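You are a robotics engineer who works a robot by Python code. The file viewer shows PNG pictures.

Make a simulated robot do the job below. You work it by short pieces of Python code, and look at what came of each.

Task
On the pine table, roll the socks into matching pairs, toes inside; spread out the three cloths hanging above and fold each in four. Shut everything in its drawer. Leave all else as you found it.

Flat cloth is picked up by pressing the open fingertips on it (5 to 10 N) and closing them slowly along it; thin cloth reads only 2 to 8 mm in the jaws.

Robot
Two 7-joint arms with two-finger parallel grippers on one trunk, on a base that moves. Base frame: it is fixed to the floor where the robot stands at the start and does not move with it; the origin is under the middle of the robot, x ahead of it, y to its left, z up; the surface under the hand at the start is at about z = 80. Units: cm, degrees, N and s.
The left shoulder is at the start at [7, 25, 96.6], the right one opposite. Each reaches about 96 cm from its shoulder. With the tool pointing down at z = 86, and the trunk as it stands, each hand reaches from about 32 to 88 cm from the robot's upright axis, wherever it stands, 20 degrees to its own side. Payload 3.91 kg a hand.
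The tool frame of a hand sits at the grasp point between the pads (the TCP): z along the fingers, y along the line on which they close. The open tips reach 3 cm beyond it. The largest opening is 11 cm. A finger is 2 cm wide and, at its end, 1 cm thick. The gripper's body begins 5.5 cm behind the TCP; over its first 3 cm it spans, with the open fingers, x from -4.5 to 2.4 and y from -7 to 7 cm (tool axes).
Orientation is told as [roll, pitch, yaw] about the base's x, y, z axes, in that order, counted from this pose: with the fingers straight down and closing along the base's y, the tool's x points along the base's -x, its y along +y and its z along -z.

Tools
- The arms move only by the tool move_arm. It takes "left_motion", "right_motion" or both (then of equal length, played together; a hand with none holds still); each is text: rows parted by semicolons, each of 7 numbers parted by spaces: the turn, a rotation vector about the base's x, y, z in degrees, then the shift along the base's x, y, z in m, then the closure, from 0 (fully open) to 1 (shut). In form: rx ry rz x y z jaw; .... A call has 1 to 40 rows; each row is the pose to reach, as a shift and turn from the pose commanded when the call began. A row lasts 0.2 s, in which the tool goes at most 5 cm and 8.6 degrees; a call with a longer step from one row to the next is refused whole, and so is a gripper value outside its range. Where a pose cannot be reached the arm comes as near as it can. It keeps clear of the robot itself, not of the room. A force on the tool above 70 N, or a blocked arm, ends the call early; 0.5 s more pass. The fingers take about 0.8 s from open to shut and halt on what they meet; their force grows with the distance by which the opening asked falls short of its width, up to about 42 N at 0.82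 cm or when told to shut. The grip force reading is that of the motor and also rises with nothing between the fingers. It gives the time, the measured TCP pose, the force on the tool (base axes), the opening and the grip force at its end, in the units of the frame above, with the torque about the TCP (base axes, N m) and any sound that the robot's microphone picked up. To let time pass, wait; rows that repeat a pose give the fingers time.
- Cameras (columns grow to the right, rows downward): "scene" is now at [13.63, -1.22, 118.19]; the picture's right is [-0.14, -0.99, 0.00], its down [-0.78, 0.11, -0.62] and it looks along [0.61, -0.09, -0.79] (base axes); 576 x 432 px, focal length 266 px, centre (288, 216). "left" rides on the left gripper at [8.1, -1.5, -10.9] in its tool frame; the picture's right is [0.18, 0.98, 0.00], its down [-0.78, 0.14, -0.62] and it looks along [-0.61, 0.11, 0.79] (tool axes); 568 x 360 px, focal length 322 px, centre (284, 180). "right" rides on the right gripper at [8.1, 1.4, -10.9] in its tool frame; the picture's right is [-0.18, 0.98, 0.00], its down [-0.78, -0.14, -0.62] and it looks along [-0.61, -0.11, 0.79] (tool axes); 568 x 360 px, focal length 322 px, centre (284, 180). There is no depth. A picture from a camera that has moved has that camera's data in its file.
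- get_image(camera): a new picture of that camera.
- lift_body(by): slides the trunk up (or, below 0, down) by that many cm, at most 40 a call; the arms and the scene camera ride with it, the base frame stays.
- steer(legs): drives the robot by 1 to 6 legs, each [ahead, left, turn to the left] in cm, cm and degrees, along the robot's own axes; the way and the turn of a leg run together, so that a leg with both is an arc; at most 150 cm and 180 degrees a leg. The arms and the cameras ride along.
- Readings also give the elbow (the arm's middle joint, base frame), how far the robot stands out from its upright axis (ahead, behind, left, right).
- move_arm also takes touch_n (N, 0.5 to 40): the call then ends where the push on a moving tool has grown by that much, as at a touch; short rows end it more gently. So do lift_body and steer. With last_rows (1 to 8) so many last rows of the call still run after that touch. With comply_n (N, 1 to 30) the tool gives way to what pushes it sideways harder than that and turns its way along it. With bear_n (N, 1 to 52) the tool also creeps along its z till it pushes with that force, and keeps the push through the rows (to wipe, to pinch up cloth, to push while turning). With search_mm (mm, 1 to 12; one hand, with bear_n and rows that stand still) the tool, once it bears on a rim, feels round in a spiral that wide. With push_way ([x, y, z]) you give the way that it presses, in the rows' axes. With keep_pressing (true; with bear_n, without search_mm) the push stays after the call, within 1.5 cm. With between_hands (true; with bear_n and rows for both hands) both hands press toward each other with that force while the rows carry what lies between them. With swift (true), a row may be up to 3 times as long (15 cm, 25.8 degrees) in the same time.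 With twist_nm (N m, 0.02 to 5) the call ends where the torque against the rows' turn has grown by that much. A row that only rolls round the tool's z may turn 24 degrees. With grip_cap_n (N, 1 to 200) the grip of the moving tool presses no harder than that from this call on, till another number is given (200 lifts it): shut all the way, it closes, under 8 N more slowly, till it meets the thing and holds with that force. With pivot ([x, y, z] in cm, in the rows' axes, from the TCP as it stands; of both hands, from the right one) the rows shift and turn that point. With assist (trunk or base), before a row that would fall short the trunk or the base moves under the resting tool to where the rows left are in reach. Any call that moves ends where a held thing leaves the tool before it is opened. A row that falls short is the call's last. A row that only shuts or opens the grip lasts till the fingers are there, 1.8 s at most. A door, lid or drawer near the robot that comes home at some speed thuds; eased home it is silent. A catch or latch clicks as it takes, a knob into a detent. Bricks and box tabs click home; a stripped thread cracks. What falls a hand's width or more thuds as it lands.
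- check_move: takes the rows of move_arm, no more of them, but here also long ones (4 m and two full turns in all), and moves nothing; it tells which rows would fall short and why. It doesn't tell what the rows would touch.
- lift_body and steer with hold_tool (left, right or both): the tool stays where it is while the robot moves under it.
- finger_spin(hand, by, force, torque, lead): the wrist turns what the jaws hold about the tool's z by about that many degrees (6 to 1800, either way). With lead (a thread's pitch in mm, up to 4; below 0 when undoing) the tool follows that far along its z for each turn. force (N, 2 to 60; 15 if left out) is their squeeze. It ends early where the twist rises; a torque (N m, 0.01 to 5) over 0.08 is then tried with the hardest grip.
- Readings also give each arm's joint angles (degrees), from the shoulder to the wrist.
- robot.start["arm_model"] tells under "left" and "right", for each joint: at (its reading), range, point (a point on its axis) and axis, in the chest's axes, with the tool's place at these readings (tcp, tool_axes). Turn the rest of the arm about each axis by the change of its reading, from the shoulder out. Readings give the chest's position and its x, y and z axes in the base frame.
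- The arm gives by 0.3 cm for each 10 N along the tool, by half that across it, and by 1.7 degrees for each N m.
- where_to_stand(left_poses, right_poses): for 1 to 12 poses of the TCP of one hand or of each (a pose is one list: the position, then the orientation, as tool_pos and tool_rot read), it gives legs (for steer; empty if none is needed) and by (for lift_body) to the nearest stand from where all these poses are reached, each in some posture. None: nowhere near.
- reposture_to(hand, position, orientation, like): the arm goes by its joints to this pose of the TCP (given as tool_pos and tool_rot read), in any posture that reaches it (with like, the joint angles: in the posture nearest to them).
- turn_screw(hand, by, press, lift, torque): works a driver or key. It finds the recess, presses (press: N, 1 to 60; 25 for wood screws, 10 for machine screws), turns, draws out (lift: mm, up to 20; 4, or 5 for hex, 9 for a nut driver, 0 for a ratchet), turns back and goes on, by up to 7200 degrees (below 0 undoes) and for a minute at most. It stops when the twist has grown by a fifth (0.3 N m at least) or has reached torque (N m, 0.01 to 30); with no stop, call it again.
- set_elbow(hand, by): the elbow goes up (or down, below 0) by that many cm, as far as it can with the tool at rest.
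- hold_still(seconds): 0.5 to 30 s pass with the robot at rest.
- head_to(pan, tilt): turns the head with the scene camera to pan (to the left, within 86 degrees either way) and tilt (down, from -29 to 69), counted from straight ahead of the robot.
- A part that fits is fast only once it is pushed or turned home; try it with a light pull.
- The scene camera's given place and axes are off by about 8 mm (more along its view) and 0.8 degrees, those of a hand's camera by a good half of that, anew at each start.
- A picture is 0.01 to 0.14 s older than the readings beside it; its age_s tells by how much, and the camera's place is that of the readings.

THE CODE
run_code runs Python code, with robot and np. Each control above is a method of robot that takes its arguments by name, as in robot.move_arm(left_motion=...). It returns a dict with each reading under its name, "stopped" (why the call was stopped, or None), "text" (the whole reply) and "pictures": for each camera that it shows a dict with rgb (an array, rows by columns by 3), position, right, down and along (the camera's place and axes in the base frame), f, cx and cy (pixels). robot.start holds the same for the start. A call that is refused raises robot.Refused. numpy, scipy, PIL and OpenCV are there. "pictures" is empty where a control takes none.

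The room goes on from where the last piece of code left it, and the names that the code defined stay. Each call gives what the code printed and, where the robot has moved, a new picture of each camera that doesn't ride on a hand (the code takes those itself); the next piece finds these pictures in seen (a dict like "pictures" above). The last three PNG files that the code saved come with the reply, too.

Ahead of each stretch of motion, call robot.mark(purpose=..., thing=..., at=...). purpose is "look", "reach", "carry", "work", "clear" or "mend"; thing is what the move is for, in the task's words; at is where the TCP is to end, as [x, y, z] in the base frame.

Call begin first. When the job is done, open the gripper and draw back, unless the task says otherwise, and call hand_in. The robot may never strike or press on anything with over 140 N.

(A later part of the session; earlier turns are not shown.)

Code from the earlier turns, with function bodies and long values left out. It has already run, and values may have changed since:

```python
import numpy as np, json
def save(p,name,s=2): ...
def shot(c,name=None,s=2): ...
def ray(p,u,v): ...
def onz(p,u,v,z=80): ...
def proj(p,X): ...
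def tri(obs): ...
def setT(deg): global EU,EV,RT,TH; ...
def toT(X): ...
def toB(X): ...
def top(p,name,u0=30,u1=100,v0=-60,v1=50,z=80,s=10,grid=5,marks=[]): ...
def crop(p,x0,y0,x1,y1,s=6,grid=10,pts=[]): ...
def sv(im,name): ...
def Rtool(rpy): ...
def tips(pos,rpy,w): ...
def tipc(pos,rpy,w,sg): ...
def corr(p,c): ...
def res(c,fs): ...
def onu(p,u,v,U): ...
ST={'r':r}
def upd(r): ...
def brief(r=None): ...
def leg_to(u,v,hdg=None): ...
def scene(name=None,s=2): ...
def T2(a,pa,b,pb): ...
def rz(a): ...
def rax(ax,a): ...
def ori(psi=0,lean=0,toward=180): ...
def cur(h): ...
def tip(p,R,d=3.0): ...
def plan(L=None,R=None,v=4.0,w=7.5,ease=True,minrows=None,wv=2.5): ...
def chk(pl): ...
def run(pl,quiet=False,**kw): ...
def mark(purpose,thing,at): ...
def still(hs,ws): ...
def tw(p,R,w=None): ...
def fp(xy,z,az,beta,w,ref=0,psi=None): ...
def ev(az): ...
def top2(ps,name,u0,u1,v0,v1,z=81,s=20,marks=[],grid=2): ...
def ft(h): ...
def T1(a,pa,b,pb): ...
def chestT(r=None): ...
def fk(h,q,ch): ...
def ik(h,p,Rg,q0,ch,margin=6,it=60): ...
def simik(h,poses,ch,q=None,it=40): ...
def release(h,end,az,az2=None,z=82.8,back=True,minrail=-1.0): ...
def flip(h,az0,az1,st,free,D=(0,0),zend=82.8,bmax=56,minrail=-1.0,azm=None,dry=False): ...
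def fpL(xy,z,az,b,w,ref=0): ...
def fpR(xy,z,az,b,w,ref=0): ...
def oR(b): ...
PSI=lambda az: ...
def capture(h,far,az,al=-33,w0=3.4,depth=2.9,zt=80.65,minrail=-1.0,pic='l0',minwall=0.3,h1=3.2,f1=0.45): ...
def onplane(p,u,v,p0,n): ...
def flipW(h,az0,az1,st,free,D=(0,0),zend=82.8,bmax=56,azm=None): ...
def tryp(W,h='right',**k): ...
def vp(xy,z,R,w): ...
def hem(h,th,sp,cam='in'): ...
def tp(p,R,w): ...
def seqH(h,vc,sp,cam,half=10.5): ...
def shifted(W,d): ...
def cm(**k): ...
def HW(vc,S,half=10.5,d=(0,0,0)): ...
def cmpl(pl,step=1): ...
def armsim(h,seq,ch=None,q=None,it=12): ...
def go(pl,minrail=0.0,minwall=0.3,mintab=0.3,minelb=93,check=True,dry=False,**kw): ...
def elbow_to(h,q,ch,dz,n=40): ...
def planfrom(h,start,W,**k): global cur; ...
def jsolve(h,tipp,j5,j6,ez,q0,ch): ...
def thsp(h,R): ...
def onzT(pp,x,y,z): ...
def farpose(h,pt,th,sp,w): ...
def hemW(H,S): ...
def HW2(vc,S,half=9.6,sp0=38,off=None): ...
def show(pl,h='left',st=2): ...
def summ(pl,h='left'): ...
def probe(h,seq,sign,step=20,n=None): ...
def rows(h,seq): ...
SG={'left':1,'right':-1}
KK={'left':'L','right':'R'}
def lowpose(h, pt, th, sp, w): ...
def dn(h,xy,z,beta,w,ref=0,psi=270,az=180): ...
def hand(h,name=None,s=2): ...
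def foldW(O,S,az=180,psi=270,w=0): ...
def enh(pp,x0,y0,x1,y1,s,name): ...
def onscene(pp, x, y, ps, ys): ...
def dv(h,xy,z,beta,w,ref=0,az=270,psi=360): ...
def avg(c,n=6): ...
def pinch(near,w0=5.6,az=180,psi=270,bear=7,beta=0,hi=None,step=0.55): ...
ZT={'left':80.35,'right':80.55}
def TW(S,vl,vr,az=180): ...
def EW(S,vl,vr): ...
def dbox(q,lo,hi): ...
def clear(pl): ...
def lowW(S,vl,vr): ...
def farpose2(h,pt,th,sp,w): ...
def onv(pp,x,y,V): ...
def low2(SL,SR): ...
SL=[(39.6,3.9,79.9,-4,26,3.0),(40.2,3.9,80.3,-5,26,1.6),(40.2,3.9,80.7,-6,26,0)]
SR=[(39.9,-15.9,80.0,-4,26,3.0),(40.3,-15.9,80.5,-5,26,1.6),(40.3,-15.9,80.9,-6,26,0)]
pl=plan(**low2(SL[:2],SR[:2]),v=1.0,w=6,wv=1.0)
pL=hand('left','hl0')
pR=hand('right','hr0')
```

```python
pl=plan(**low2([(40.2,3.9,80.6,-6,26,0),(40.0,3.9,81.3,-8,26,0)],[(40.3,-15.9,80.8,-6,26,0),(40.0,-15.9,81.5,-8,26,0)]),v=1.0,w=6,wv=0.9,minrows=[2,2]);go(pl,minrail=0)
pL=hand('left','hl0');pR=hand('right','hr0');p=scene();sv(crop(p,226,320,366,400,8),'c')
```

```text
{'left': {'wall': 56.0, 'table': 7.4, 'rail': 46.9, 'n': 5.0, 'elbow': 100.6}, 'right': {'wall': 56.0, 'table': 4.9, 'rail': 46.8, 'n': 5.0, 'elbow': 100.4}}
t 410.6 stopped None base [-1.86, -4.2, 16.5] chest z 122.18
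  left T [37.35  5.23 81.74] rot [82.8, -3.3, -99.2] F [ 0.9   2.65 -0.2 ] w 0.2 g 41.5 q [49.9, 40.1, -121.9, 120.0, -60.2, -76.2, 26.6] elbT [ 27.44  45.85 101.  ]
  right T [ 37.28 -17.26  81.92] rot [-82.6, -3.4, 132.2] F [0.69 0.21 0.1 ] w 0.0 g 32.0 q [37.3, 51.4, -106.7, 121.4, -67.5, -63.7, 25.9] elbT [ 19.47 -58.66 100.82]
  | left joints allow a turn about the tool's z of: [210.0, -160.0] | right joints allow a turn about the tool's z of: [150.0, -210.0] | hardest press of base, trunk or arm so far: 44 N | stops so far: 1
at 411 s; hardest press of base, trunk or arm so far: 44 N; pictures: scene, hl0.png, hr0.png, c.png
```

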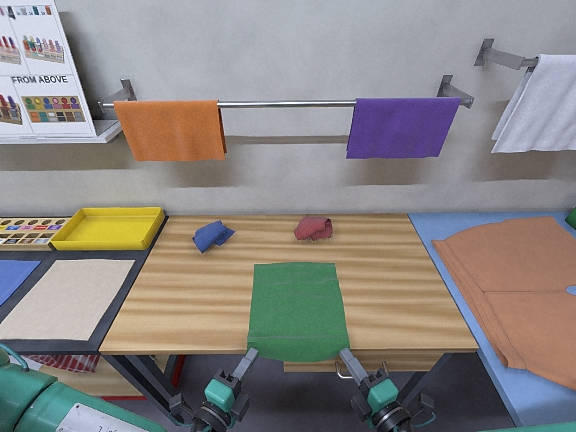

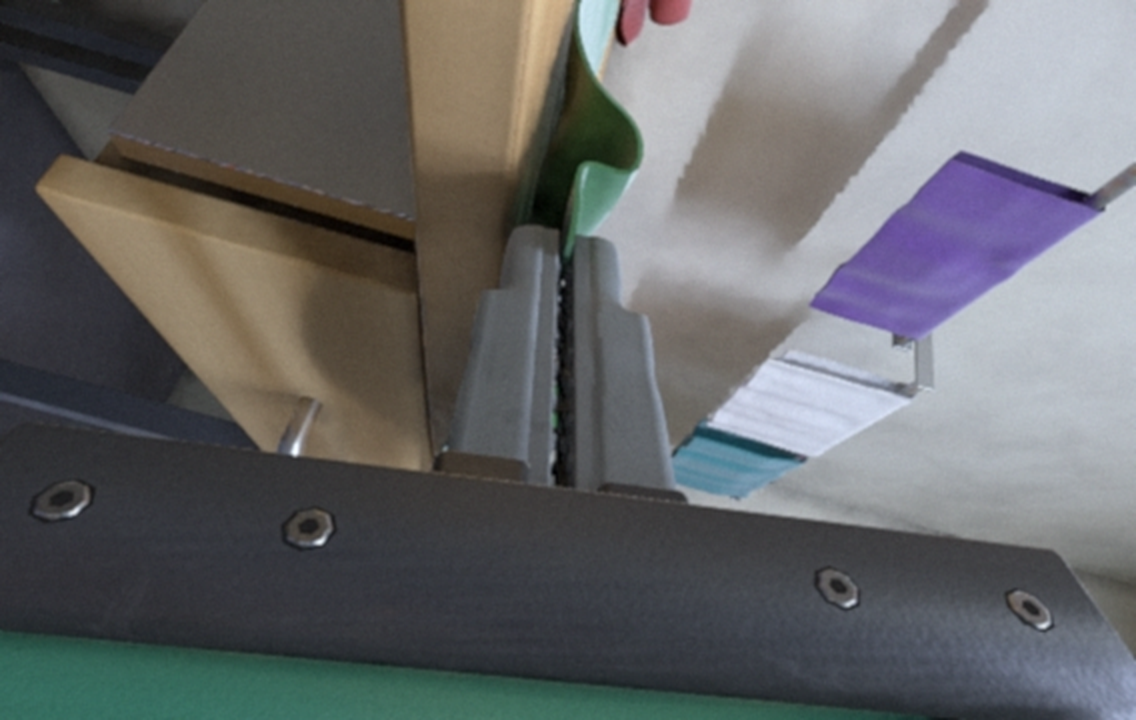

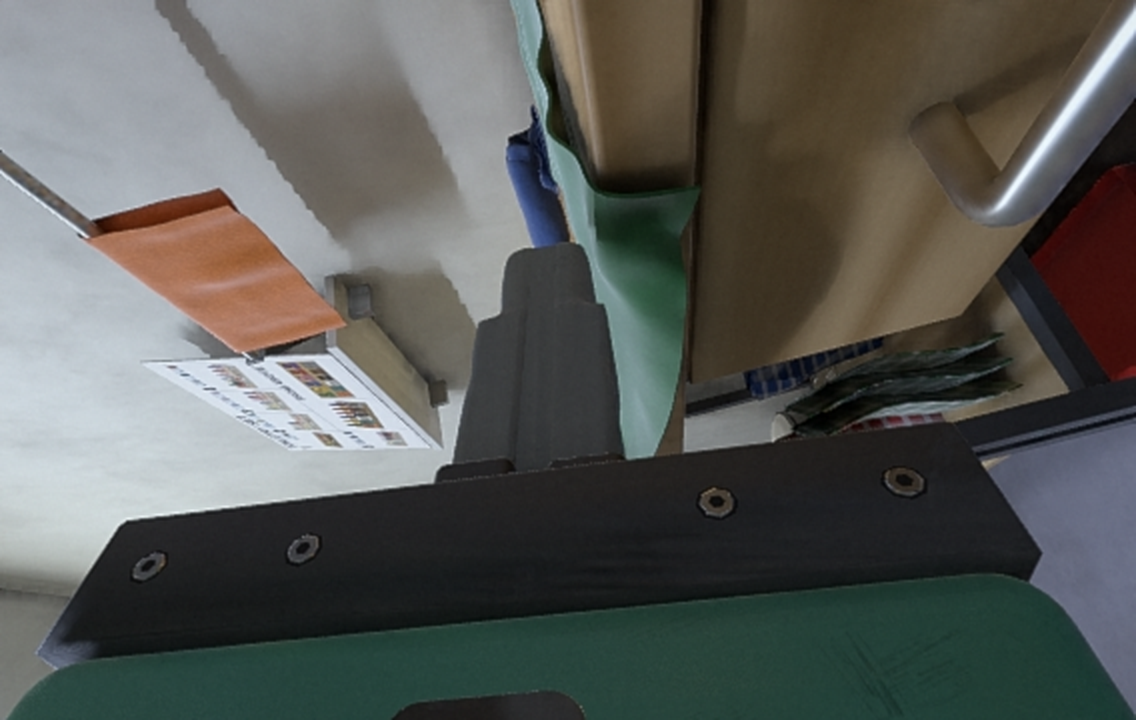

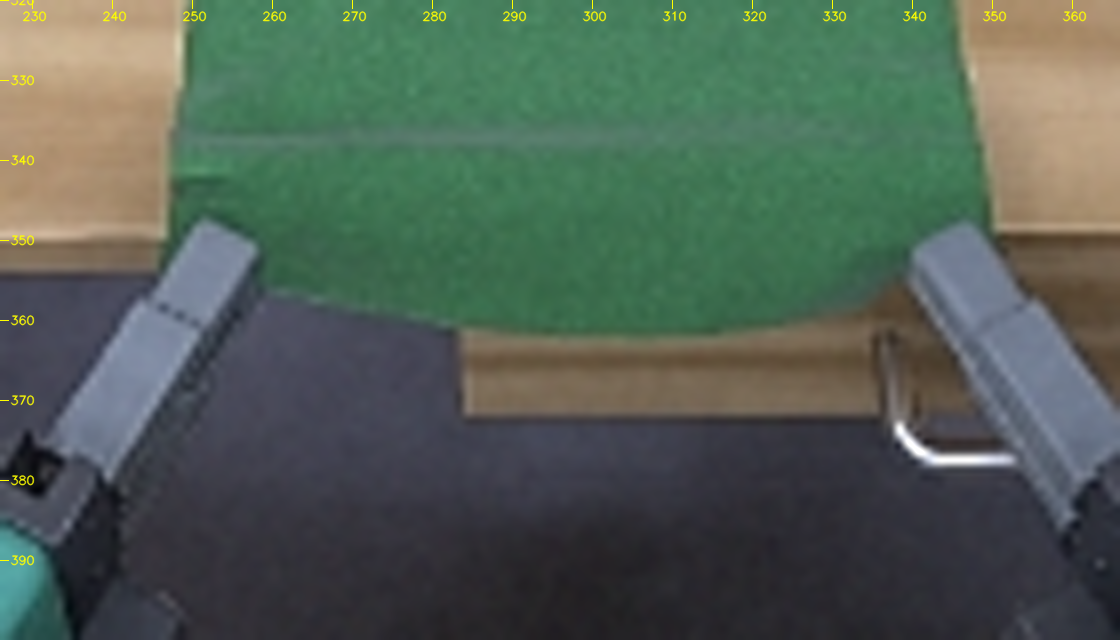

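```python
def curve3(pa,A,pb,B):
    """closest matches between two pixel polylines (1x coords)"""
    def dens(P,n=40):
        P=np.array(P,float);t=np.r_[0,np.cumsum(np.linalg.norm(np.diff(P,axis=0),axis=1))];s=np.linspace(0,t[-1],n);return np.c_[np.interp(s,t,P[:,0]),np.interp(s,t,P[:,1])]
    out=[]
    for a in A:
        best=min((T1(pa,a,pb,b) for b in dens(B,60)),key=lambda r:sum(np.linalg.norm(e) for e in r[1]))
        out.append(np.round(best[0],1));print(a,out[-1],round(sum(np.linalg.norm(e) for e in best[1]),1))
    return out
_=curve3(p,[(337,354.5),(330,358.5),(320,361.3),(310,362.2)],pR,[(350,93.5),(341.5,120),(342.5,170),(337,205),(330,226)])
print(onv(pR,700,187,-18),onv(pR,597,192,-18))
```

```text
(337, 354.5) [ 40.8 -15.4  77.8] 0.2
(330, 358.5) [ 39.7 -13.6  78.2] 0.4
(320, 361.3) [ 39.1 -11.2  78.4] 0.4
(310, 362.2) [38.8 -8.8 78.7] 0.0
[ 39.93 -18.    77.83] [ 40.59 -18.    79.99]
at 411 s; hardest press of base, trunk or arm so far: 44 N; pictures: none, as the robot has not moved
```

```python
SR=[(38.2,-15.0,81.0,-8,26,1),(36.6,-13.0,78.0,-5,26,4),(37.5,-10.8,76.6,-3,26,5.5),(40.3,-9.8,76.9,-3,26,5.5),(40.2,-9.8,78.6,-3,26,4.2),(40.0,-9.8,80.2,-4,26,2.4)]
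pl=plan(R=low2([],SR)['R'],v=1.6,w=6,wv=1.8);mark('mend','green cloth hem',pl['right'][-1][0]);go(pl,minrail=0,quiet=True)
pR=hand('right','hr0');p=scene();sv(crop(p,226,320,366,400,8),'c')
```

```text
{'right': {'wall': 56.3, 'table': 4.1, 'rail': 47.5, 'n': 10.0, 'elbow': 95.8}}
at 413 s; hardest press of base, trunk or arm so far: 44 N; pictures: scene, hr0.png, c.png
```

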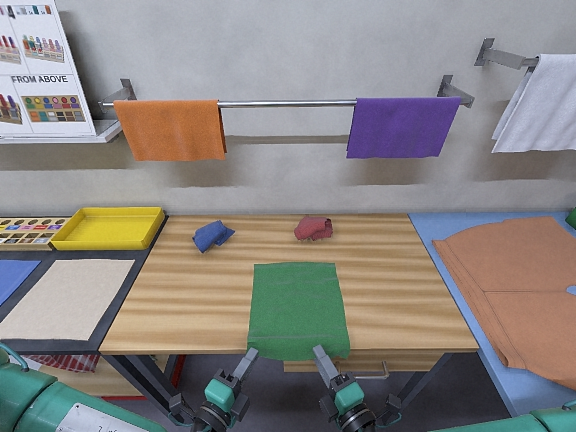

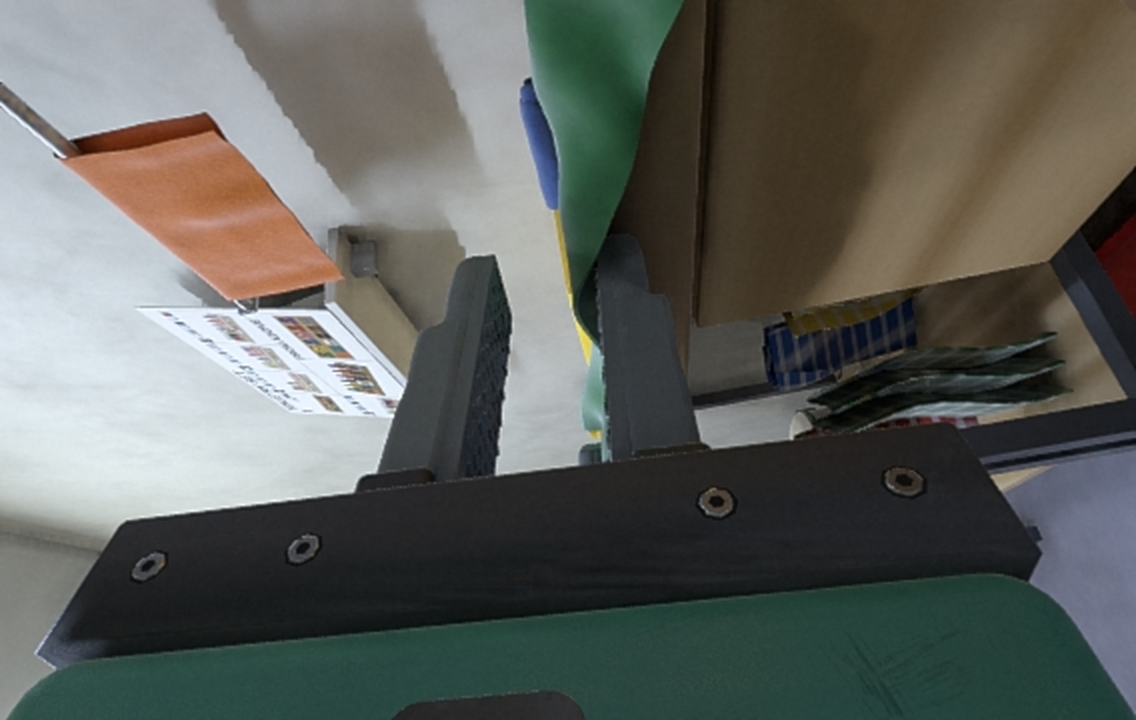

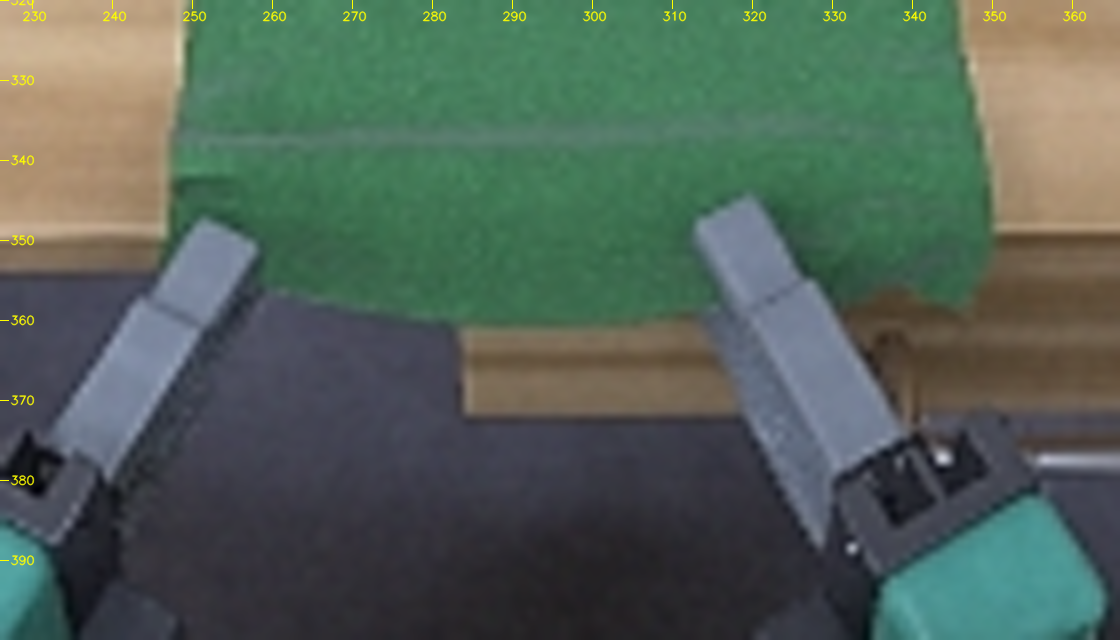

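```python
SL=[(40.0,3.9,81.3,-8,26,0),(39.8,3.9,81.2,-7,26,0),(36.0,3.9,81.0,-5,26,0)]
SR=[(40.1,-9.8,80.7,-5,26,0),(39.9,-9.8,81.2,-5,26,0),(36.8,-9.8,81.2,-5,26,0)]
go(plan(**low2(SL,SR),v=1.3,w=6,wv=1.0,minrows=[2.5,1.5,1]),minrail=0)
SR=[(37.0,-9.8,81.0,-5,26,1.3),(38.6,-10.2,81.0,-5,26,1.3),(39.2,-12.5,81.0,-5,26,1.3),(39.2,-15.8,81.0,-5,26,1.3)]
go(plan(R=low2([],SR)['R'],v=1.0,w=6,wv=0.8),minrail=0,quiet=True)
pR=hand('right','hr0');p=scene();sv(crop(p,226,320,366,400,8),'c')
```

```text
{'left': {'wall': 56.0, 'table': 7.8, 'rail': 46.9, 'n': 8.0, 'elbow': 99.0}, 'right': {'wall': 56.3, 'table': 4.9, 'rail': 47.5, 'n': 8.0, 'elbow': 96.0}}
t 415.3 stopped None base [-1.86, -4.2, 16.5] chest z 122.16
  left T [33.28  5.17 81.35] rot [85.3, -2.5, -99.0] F [ 1.31  2.63 -0.1 ] w 0.2 g 42.1 q [45.9, 39.1, -124.3, 120.5, -66.4, -81.7, 24.8] elbT [26.12 45.3  99.  ]
  right T [ 34.12 -11.21  81.52] rot [-85.4, -2.1, 132.7] F [0.34 0.42 0.2 ] w 0.2 g 42.0 q [32.7, 42.3, -106.8, 119.8, -69.8, -69.9, 18.9] elbT [ 20.08 -54.18  95.89]
  | left joints allow a turn about the tool's z of: [200.0, -150.0] | right joints allow a turn about the tool's z of: [160.0, -200.0] | hardest press of base, trunk or arm so far: 44 N | stops so far: 1
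{'right': {'wall': 57.2, 'table': 6.2, 'rail': 47.9, 'n': 10.0, 'elbow': 96.0}}
at 418 s; hardest press of base, trunk or arm so far: 44 N; pictures: scene, hr0.png, c.png
```

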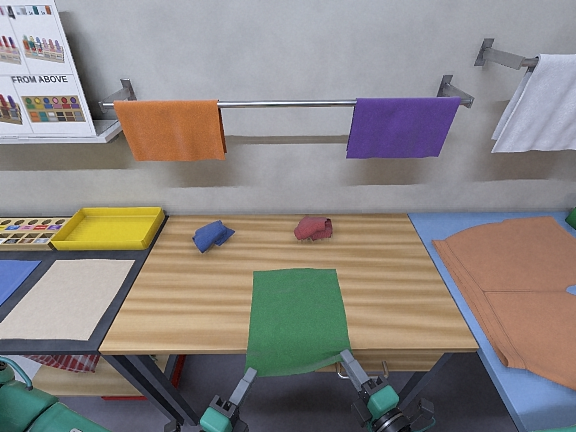

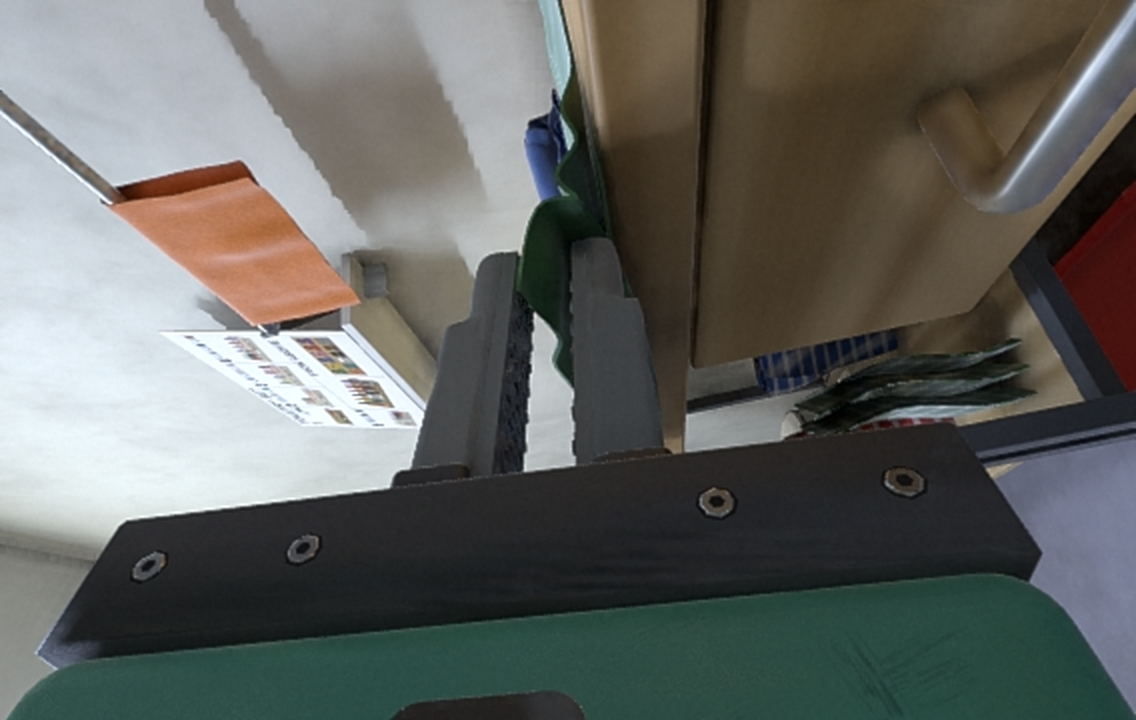

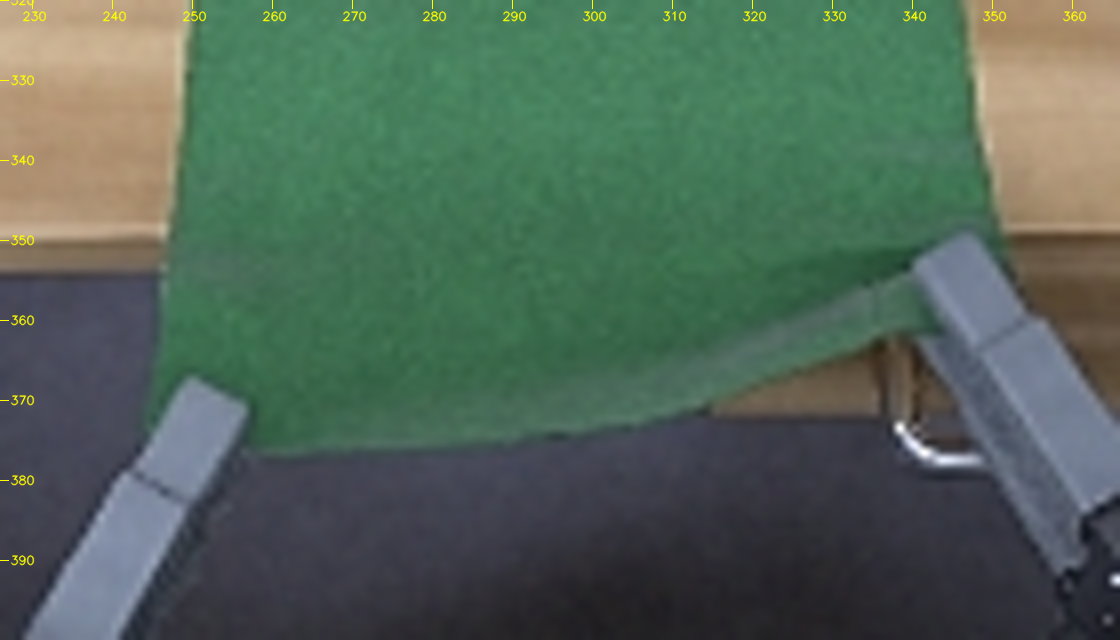

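```python
for q in [(253.5,270.5),(335.5,268.5)]: print(np.round(toT(onz(p,*q,80.2)),2))
go(plan(R=low2([],[(39.1,-15.8,81.3,-5,26,0),(38.6,-15.8,81.5,-5,26,0)])['R'],v=1.0,wv=0.9,minrows=[2,1.5]),minrail=0)
assert ST['r']['right_width']>0.1
S=[(38.5,85,-18,25,0,0),(42.5,88.7,-35,24,0,0),(46.5,91.5,-55,22,0,0),(50.3,92.2,-75,20,0,0),(55,89,-92,18,0,0),(59.3,85,-102,16,0,0)]
pl=plan(**EW(S,3.9,-15.7),v=2.6,w=7.5);mark('work','green cloth',pl['left'][-1][0]);go(pl,minrail=0)
pL=hand('left','hl0');pR=hand('right','hr0');p=scene();top(p,'t1',35,75,-25,20,80.2,16)
```

```text
[64.23  6.6  80.2 ]
[ 64.75 -18.16  80.2 ]
{'right': {'wall': 57.2, 'table': 6.1, 'rail': 48.0, 'n': 5.0, 'elbow': 100.2}}
t 418.9 stopped None base [-1.86, -4.2, 16.5] chest z 122.13
  left T [33.28  5.17 81.35] rot [85.3, -2.5, -99.0] F [ 1.31  2.63 -0.2 ] w 0.2 g 41.7 q [45.9, 39.1, -124.3, 120.5, -66.4, -81.7, 24.8] elbT [26.12 45.3  99.  ]
  right T [ 35.99 -17.21  81.7 ] rot [-85.8, -2.5, 132.7] F [0.81 0.28 0.1 ] w 0.2 g 41.4 q [35.7, 50.9, -107.8, 120.3, -73.1, -66.1, 27.4] elbT [ 18.99 -58.51 100.11]
  | right joints allow a turn about the tool's z of: [150.0, -210.0] | hardest press of base, trunk or arm so far: 44 N | stops so far: 1
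{'left': {'wall': 21.3, 'table': 10.4, 'rail': 8.3, 'n': 16.0, 'elbow': 100.2}, 'right': {'wall': 21.3, 'table': 7.7, 'rail': 8.3, 'n': 16.0, 'elbow': 101.0}}
t 422.6 stopped None base [-1.86, -4.2, 16.5] chest z 122.01
  left T [59.92  4.73 87.76] rot [-12.1, -15.9, -70.1] F [0.58 0.56 1.5 ] w 0.17 g 42.3 q [84.2, 25.7, -105.3, 77.9, 108.9, -66.2, -42.8] elbT [ 40.51  36.89 117.81]
  right T [ 59.79 -16.42  87.91] rot [12.4, -15.6, 103.5] F [ 0.53  0.36 -0.1 ] w 0.2 g 42.3 q [79.3, 31.3, -97.0, 79.8, 103.1, -72.1, -44.3] elbT [ 38.4  -47.75 115.21]
  | left joints allow a turn about the tool's z of: [130.0, -230.0] | right joints allow a turn about the tool's z of: [240.0, -120.0] | hardest press of base, trunk or arm so far: 44 N | stops so far: 1
at 423 s; hardest press of base, trunk or arm so far: 44 N; pictures: scene, hl0.png, hr0.png, t1.png
```

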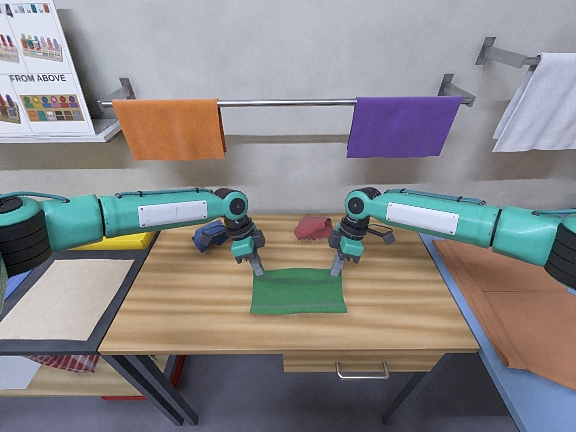

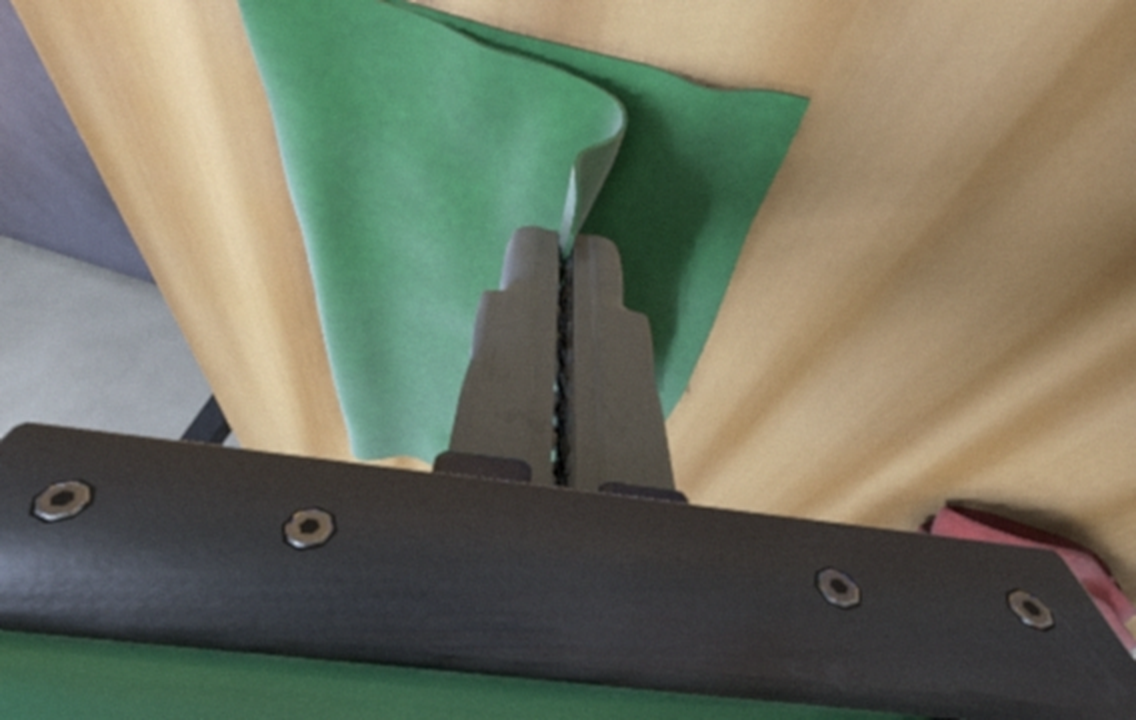

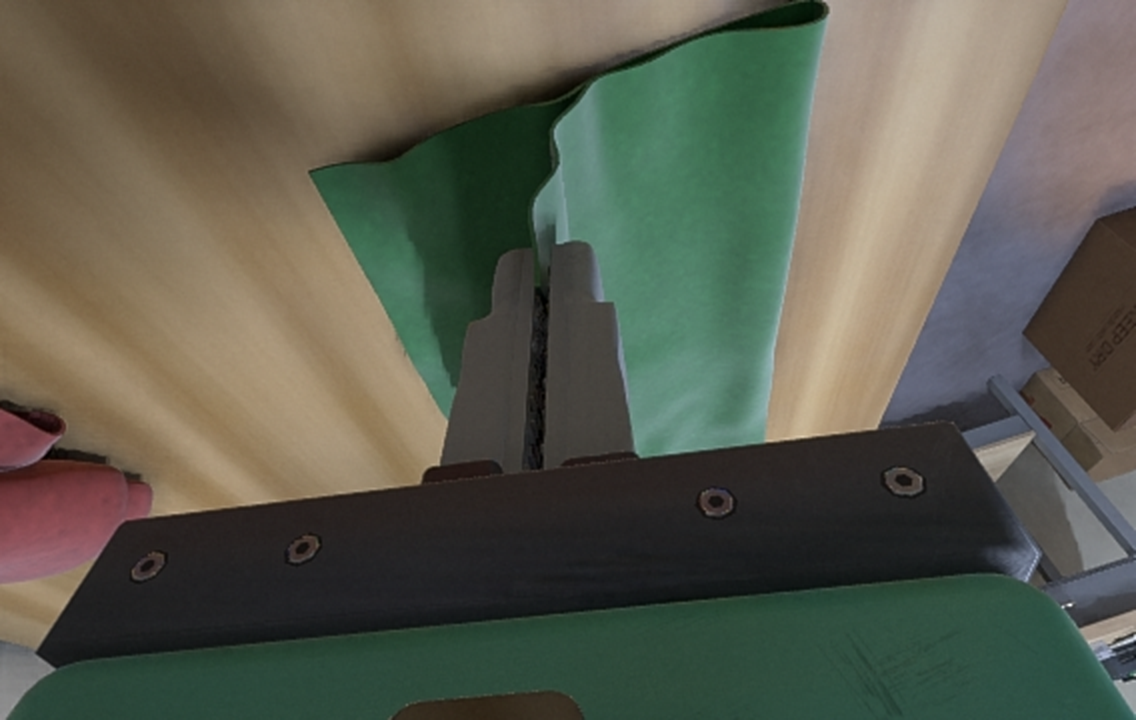

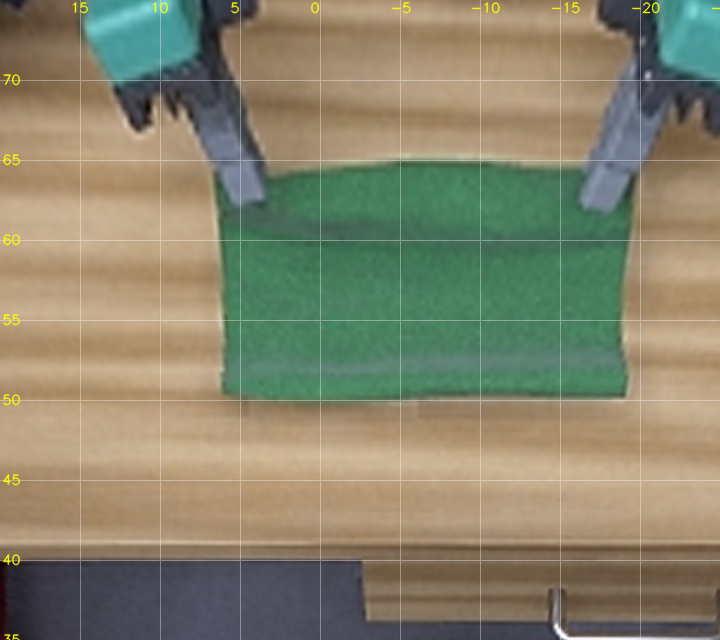

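```python
a=onzT(pL,809,99,80.35);b=onzT(pR,309,171,80.6);print(a,b)
uL=a[0]-1.5;uR=b[0]-1.7
def nearpose(h,pt,th,sp,w):
    R=hem(h,th,sp,'out');t=np.radians(th);n=np.array([np.sin(t),0,-np.cos(t)])
    return tp(np.array(pt,float)-n*max(w,0.2)/2,R,w)
W={}
for h,u0,v0 in(('left',uL,4.3),('right',uR,-15.7)):
    z=ZT[h]
    W[KK[h]]=[tp((u0-1.2,v0,z+2.6),hem(h,-108,15,'out'),0),tp((u0,v0,z+1.25),hem(h,-112,14,'out'),0),nearpose(h,(u0+0.3,v0,z+1.4),-112,14,1.8),nearpose(h,(u0+2.8,v0,z+1.5),-110,14,2.2),nearpose(h,(u0+3.5,v0+SG[h]*0.5,z+4.5),-98,12,3)]
pl=plan(**W,v=1.6,w=7,wv=1.0);go(pl,minrail=0)
pL=hand('left','hl0');pR=hand('right','hr0');p=scene();top(p,'t1',35,75,-25,20,80.3,16)
```

```text
[63.95  7.41 80.35] [ 64.41 -17.77  80.6 ]
{'left': {'wall': 11.6, 'table': 5.9, 'rail': 2.1, 'n': 10.0, 'elbow': 113.5}, 'right': {'wall': 11.3, 'table': 6.1, 'rail': 1.8, 'n': 10.0, 'elbow': 112.3}}
t 425.3 stopped None base [-1.87, -4.2, 16.5] chest z 122.06
  left T [67.89  5.38 87.53] rot [-8.2, -11.4, -71.3] F [0.88 0.15 0.7 ] w 2.85 g 0.0 q [84.1, 17.2, -105.7, 59.1, 108.7, -70.6, -51.5] elbT [ 42.39  31.35 117.59]
  right T [ 68.24 -16.82  87.64] rot [8.1, -11.8, 104.9] F [0.69 0.21 0.4 ] w 2.88 g 0.0 q [80.4, 21.9, -97.6, 60.1, 102.3, -74.7, -53.7] elbT [ 41.14 -41.76 115.48]
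  | left joints allow a turn about the tool's z of: [120.0, -240.0] | right joints allow a turn about the tool's z of: [230.0, -110.0] | hardest press of base, trunk or arm so far: 44 N | stops so far: 1
at 425 s; hardest press of base, trunk or arm so far: 44 N; pictures: scene, hl0.png, hr0.png, t1.png
```

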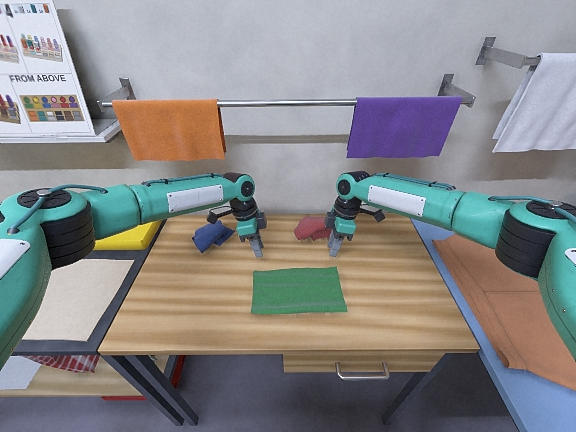

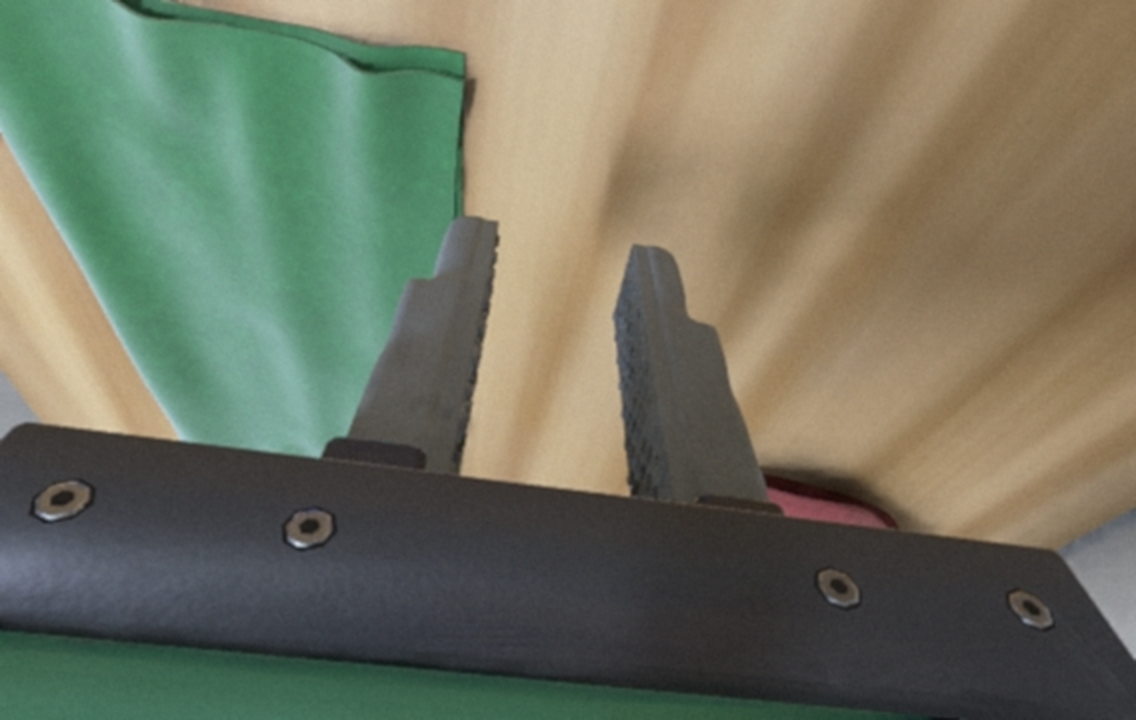

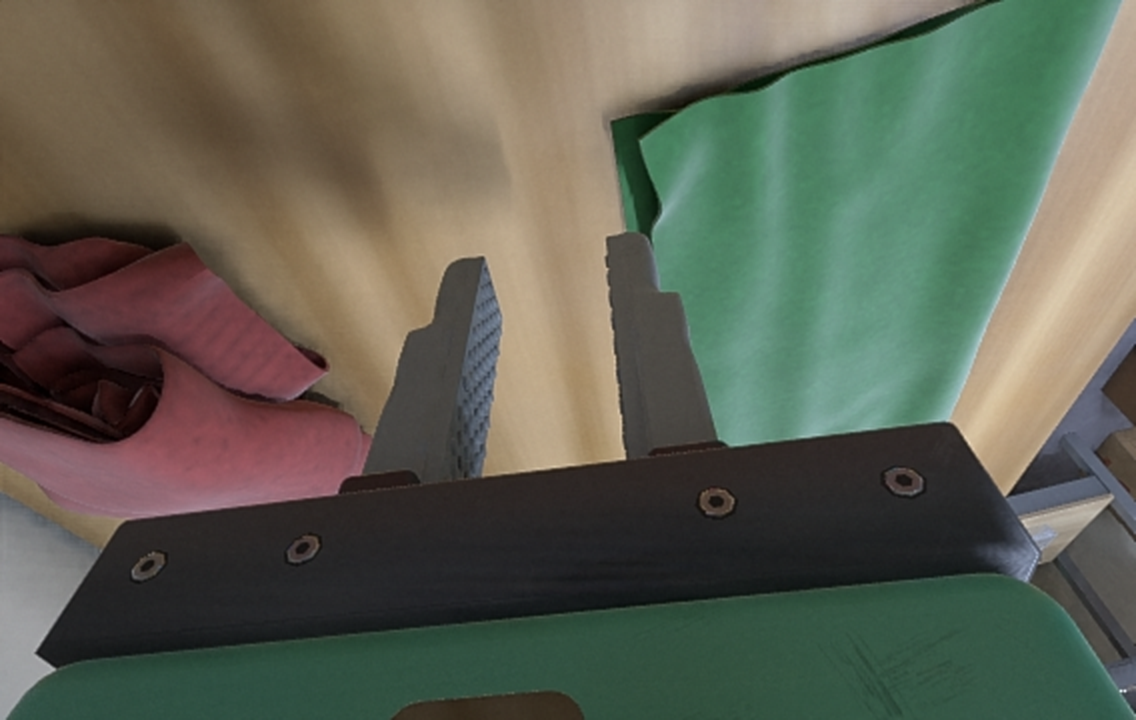

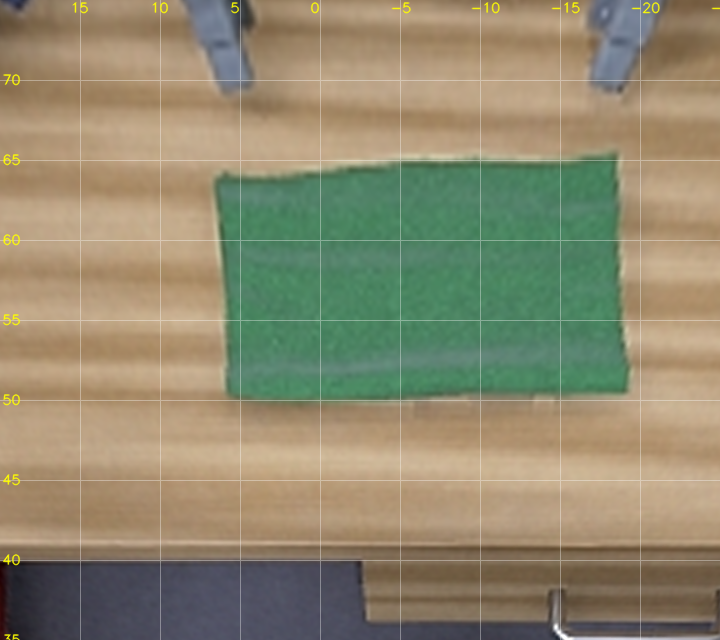

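```python
c0=np.array([57.3,-6.3])
WL=[tp((58,9,89),hem('left',-75,16,'out'),3),tp((46,11,87),hem('left',-45,24,'out'),3.5),farpose2('left',(38.5,9.5,81.5),-18,30,4),farpose2('left',(39.0,8.6,79.2),-8,32,4),farpose2('left',(40.2,8.0,78.9),-6,32,4)]
WR=[tp((64,-13,86),ori(-295,8,270),5),tp((60,-9,85),ori(-325,3,270),8),tp((57.6,-6.6,83.5),ori(-354,0,0),10),tp((*c0,82),ori(-358,0,0),10),tp((*c0,80.8),ori(-358,0,0),10)]
pl=plan(L=WL,R=WR,v=3.2,w=8);mark('reach','green cloth',pl['right'][-1][0]);go(pl,minrail=0)
mark('work','green cloth',(56,3,83.6))
pl=plan(R=[tp((*c0,80.8),ori(-358,0,0),10),tp((56.8,-1.6,80.8),ori(-314,0,0),10),tp((56.3,3,80.8),ori(-270,0,0),10)],v=1.5,w=6.5,minrows=[1.5,1,1]);go(pl,minrail=0,bear_n=3)
p=scene();top(p,'t1',35,75,-20,25,80.3,16);pL=hand('left','hl0')
```

```text
{'left': {'wall': 16.2, 'table': 6.2, 'rail': 3.8, 'n': 15.0, 'elbow': 102.0}, 'right': {'wall': 14.6, 'table': 9.3, 'rail': 2.4, 'n': 15.0, 'elbow': 115.7}}
t 429.5 stopped None base [-1.87, -4.2, 16.5] chest z 122.21
  left T [37.87  9.57 81.23] rot [84.8, -3.0, -105.1] F [1.14 3.1  0.4 ] w 3.95 g 0.0 q [40.1, 51.7, -109.2, 118.3, -74.0, -58.9, 32.1] elbT [ 20.26  51.56 101.7 ]
  right T [57.24 -6.4  83.86] rot [0.1, 0.0, 18.7] F [1.01 0.22 0.2 ] w 10.03 g 0.0 q [82.8, 16.0, -108.8, 82.6, 85.4, -68.4, 66.6] elbT [ 42.54 -37.83 116.7 ]
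  | left joints allow a turn about the tool's z of: [210.0, -140.0] | right joints allow a turn about the tool's z of: [100.0, -230.0] | hardest press of base, trunk or arm so far: 44 N | stops so far: 1
{'right': {'wall': 25.5, 'table': 9.3, 'rail': 15.3, 'n': 17.0, 'elbow': 116.1}}
t 433.4 stopped None base [-1.86, -4.2, 16.5] chest z 122.21
  left T [37.86  9.59 81.23] rot [84.8, -3.1, -105.1] F [1.04 3.13 0.4 ] w 3.95 g 0.0 q [40.1, 51.7, -109.2, 118.3, -73.9, -58.9, 32.1] elbT [ 20.26  51.56 101.7 ]
  right T [56.33  3.03 83.51] rot [0.0, 0.3, 106.9] F [ 1.06 -0.63  3.1 ] w 10.03 g 0.1 q [80.4, 4.0, -106.6, 73.7, 85.0, -71.1, -18.2] elbT [ 43.26 -29.46 115.01]
  | right joints allow a turn about the tool's z of: [190.0, -150.0] | hardest press of base, trunk or arm so far: 44 N | stops so far: 1
at 433 s; hardest press of base, trunk or arm so far: 44 N; pictures: scene, t1.png, hl0.png
```

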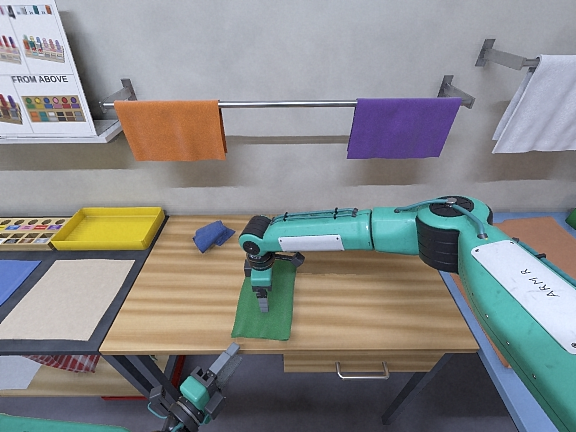

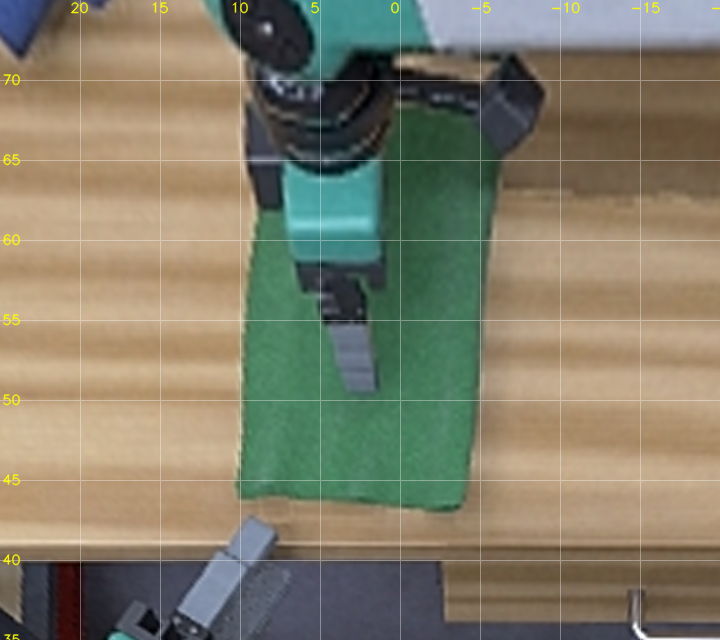

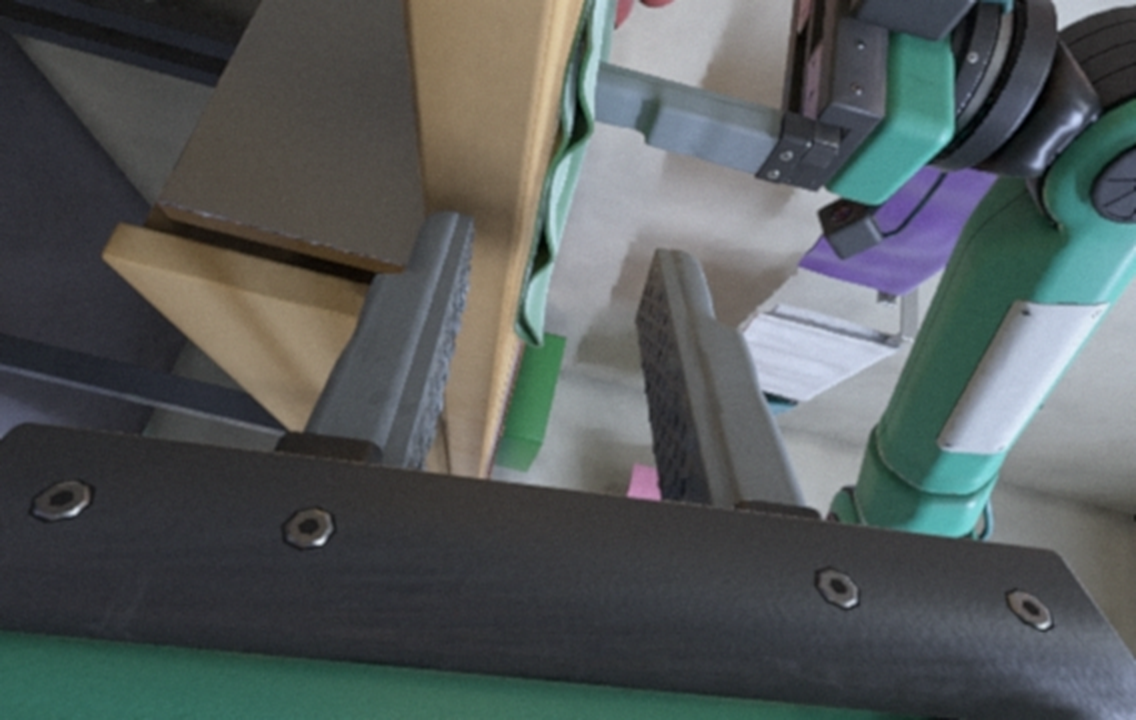

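```python
z0=ft('right')[2]
pl=plan(R=[tp((53.5,3.5,z0),ori(-265.5,0,0),10),tp((50.3,3.6,z0),ori(-265.5,0,0),10)],v=1.2,w=4);go(pl,minrail=0,bear_n=3)
p=scene();top(p,'t1',33,73,-20,25,80.3,16);pL=hand('left','hl0')
```

```text
{'right': {'wall': 27.7, 'table': 9.0, 'rail': 16.8, 'n': 7.0, 'elbow': 114.9}}
t 435.2 stopped None base [-1.86, -4.2, 16.5] chest z 122.2
  left T [37.87  9.6  81.22] rot [84.8, -3.1, -105.1] F [1.26 3.17 0.4 ] w 3.95 g 0.1 q [40.1, 51.7, -109.2, 118.3, -73.9, -58.8, 32.1] elbT [ 20.26  51.56 101.7 ]
  right T [50.26  3.67 83.49] rot [0.0, 0.1, 111.2] F [1.29 0.13 1.7 ] w 10.03 g 0.0 q [80.3, 5.8, -107.3, 85.1, 81.3, -71.1, -12.2] elbT [ 43.19 -30.71 114.89]
  | right joints allow a turn about the tool's z of: [190.0, -160.0] | hardest press of base, trunk or arm so far: 44 N | stops so far: 1
at 435 s; hardest press of base, trunk or arm so far: 44 N; pictures: scene, t1.png, hl0.png
```

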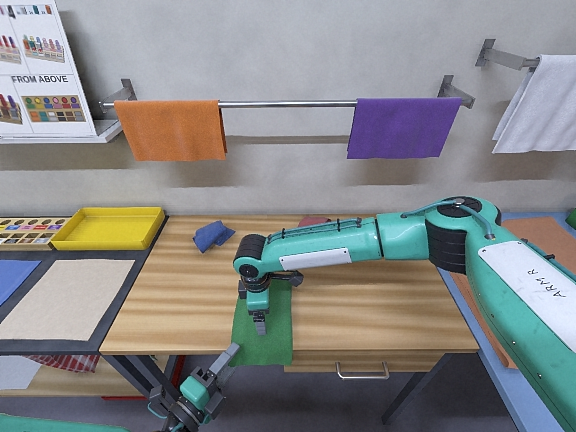

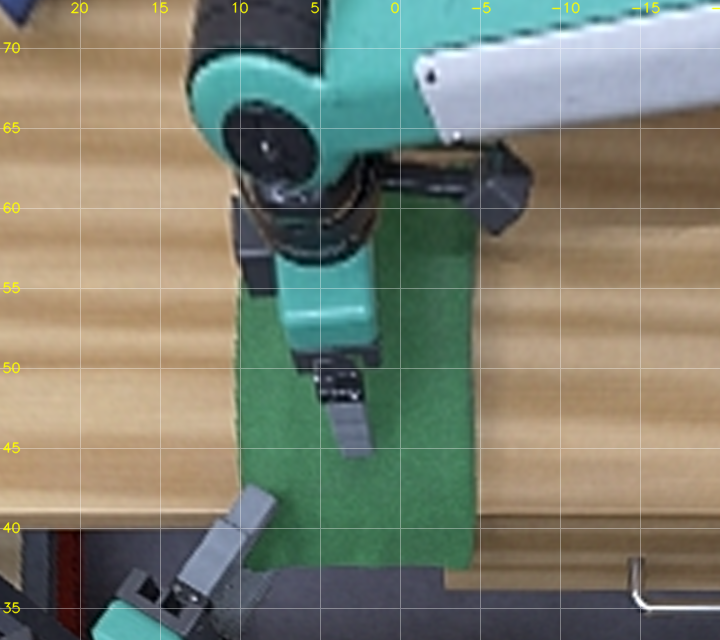

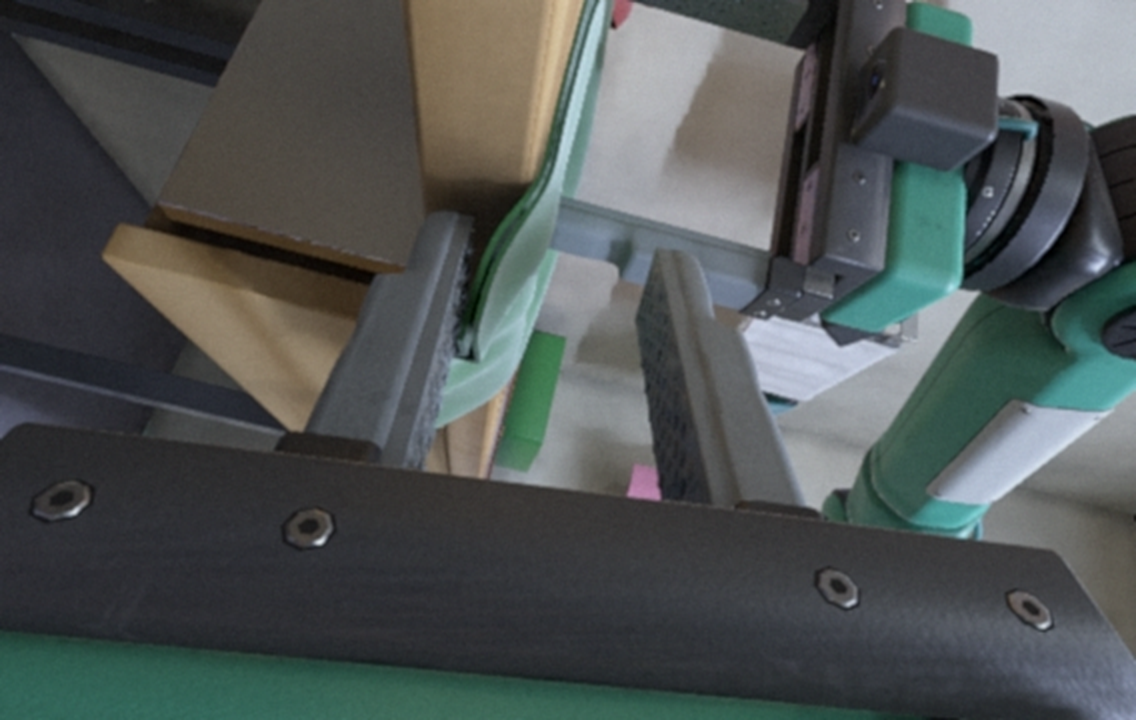

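```python
WL=[farpose2('left',(40.2,8.0,79.9),-6,32,1.5)]+[farpose2('left',(40.2,8.0,80.3),-6,32,0)]*4
WR=[tp((49.5,3,83.5),ori(-268,4,200),8),tp((43,-1,86),hem('right',-58,22,'out'),5),farpose2('right',(35.5,-4.5,81.5),-35,30,5),farpose2('right',(34.8,-4.5,77.3),-14,32,5),farpose2('right',(36.5,-3.8,76.3),-6,32,5.5)]
pl=plan(L=WL,R=WR,v=3.2,w=8,wv=1.8);go(pl,dry=True);show(pl,'right',3)
```

```text
{'left': {'wall': 55.1, 'table': 6.3, 'rail': 46.6, 'n': 14.0, 'elbow': 101.3}, 'right': {'wall': 33.5, 'table': 7.7, 'rail': 22.5, 'n': 14.0, 'elbow': 99.1}}
every row is in reach
   0 [49.9  3.4 87.9] [  81.    7. -107.   87.   81.  -71.  -10.] [ 43. -31. 116.] 0.0 0.0
   3 [45.5  0.3 90.6] [  84.   16. -110.  109.   58.  -63.    9.] [ 43. -38. 118.] 0.0 0.0
   6 [38.7 -4.1 90.4] [  78.   26. -115.  128.   17.  -66.   27.] [ 40. -44. 114.] 0.0 0.0
   9 [32.2 -7.5 85.9] [  64.   30. -127.  131.  -27.  -75.   30.] [ 35. -47. 106.] 0.0 0.0
   12 [31.  -7.4 80.1] [  54.   26. -132.  116.  -56.  -83.   30.] [ 32. -45. 100.] 0.0 0.0
at 435 s; hardest press of base, trunk or arm so far: 44 N; pictures: scene
```

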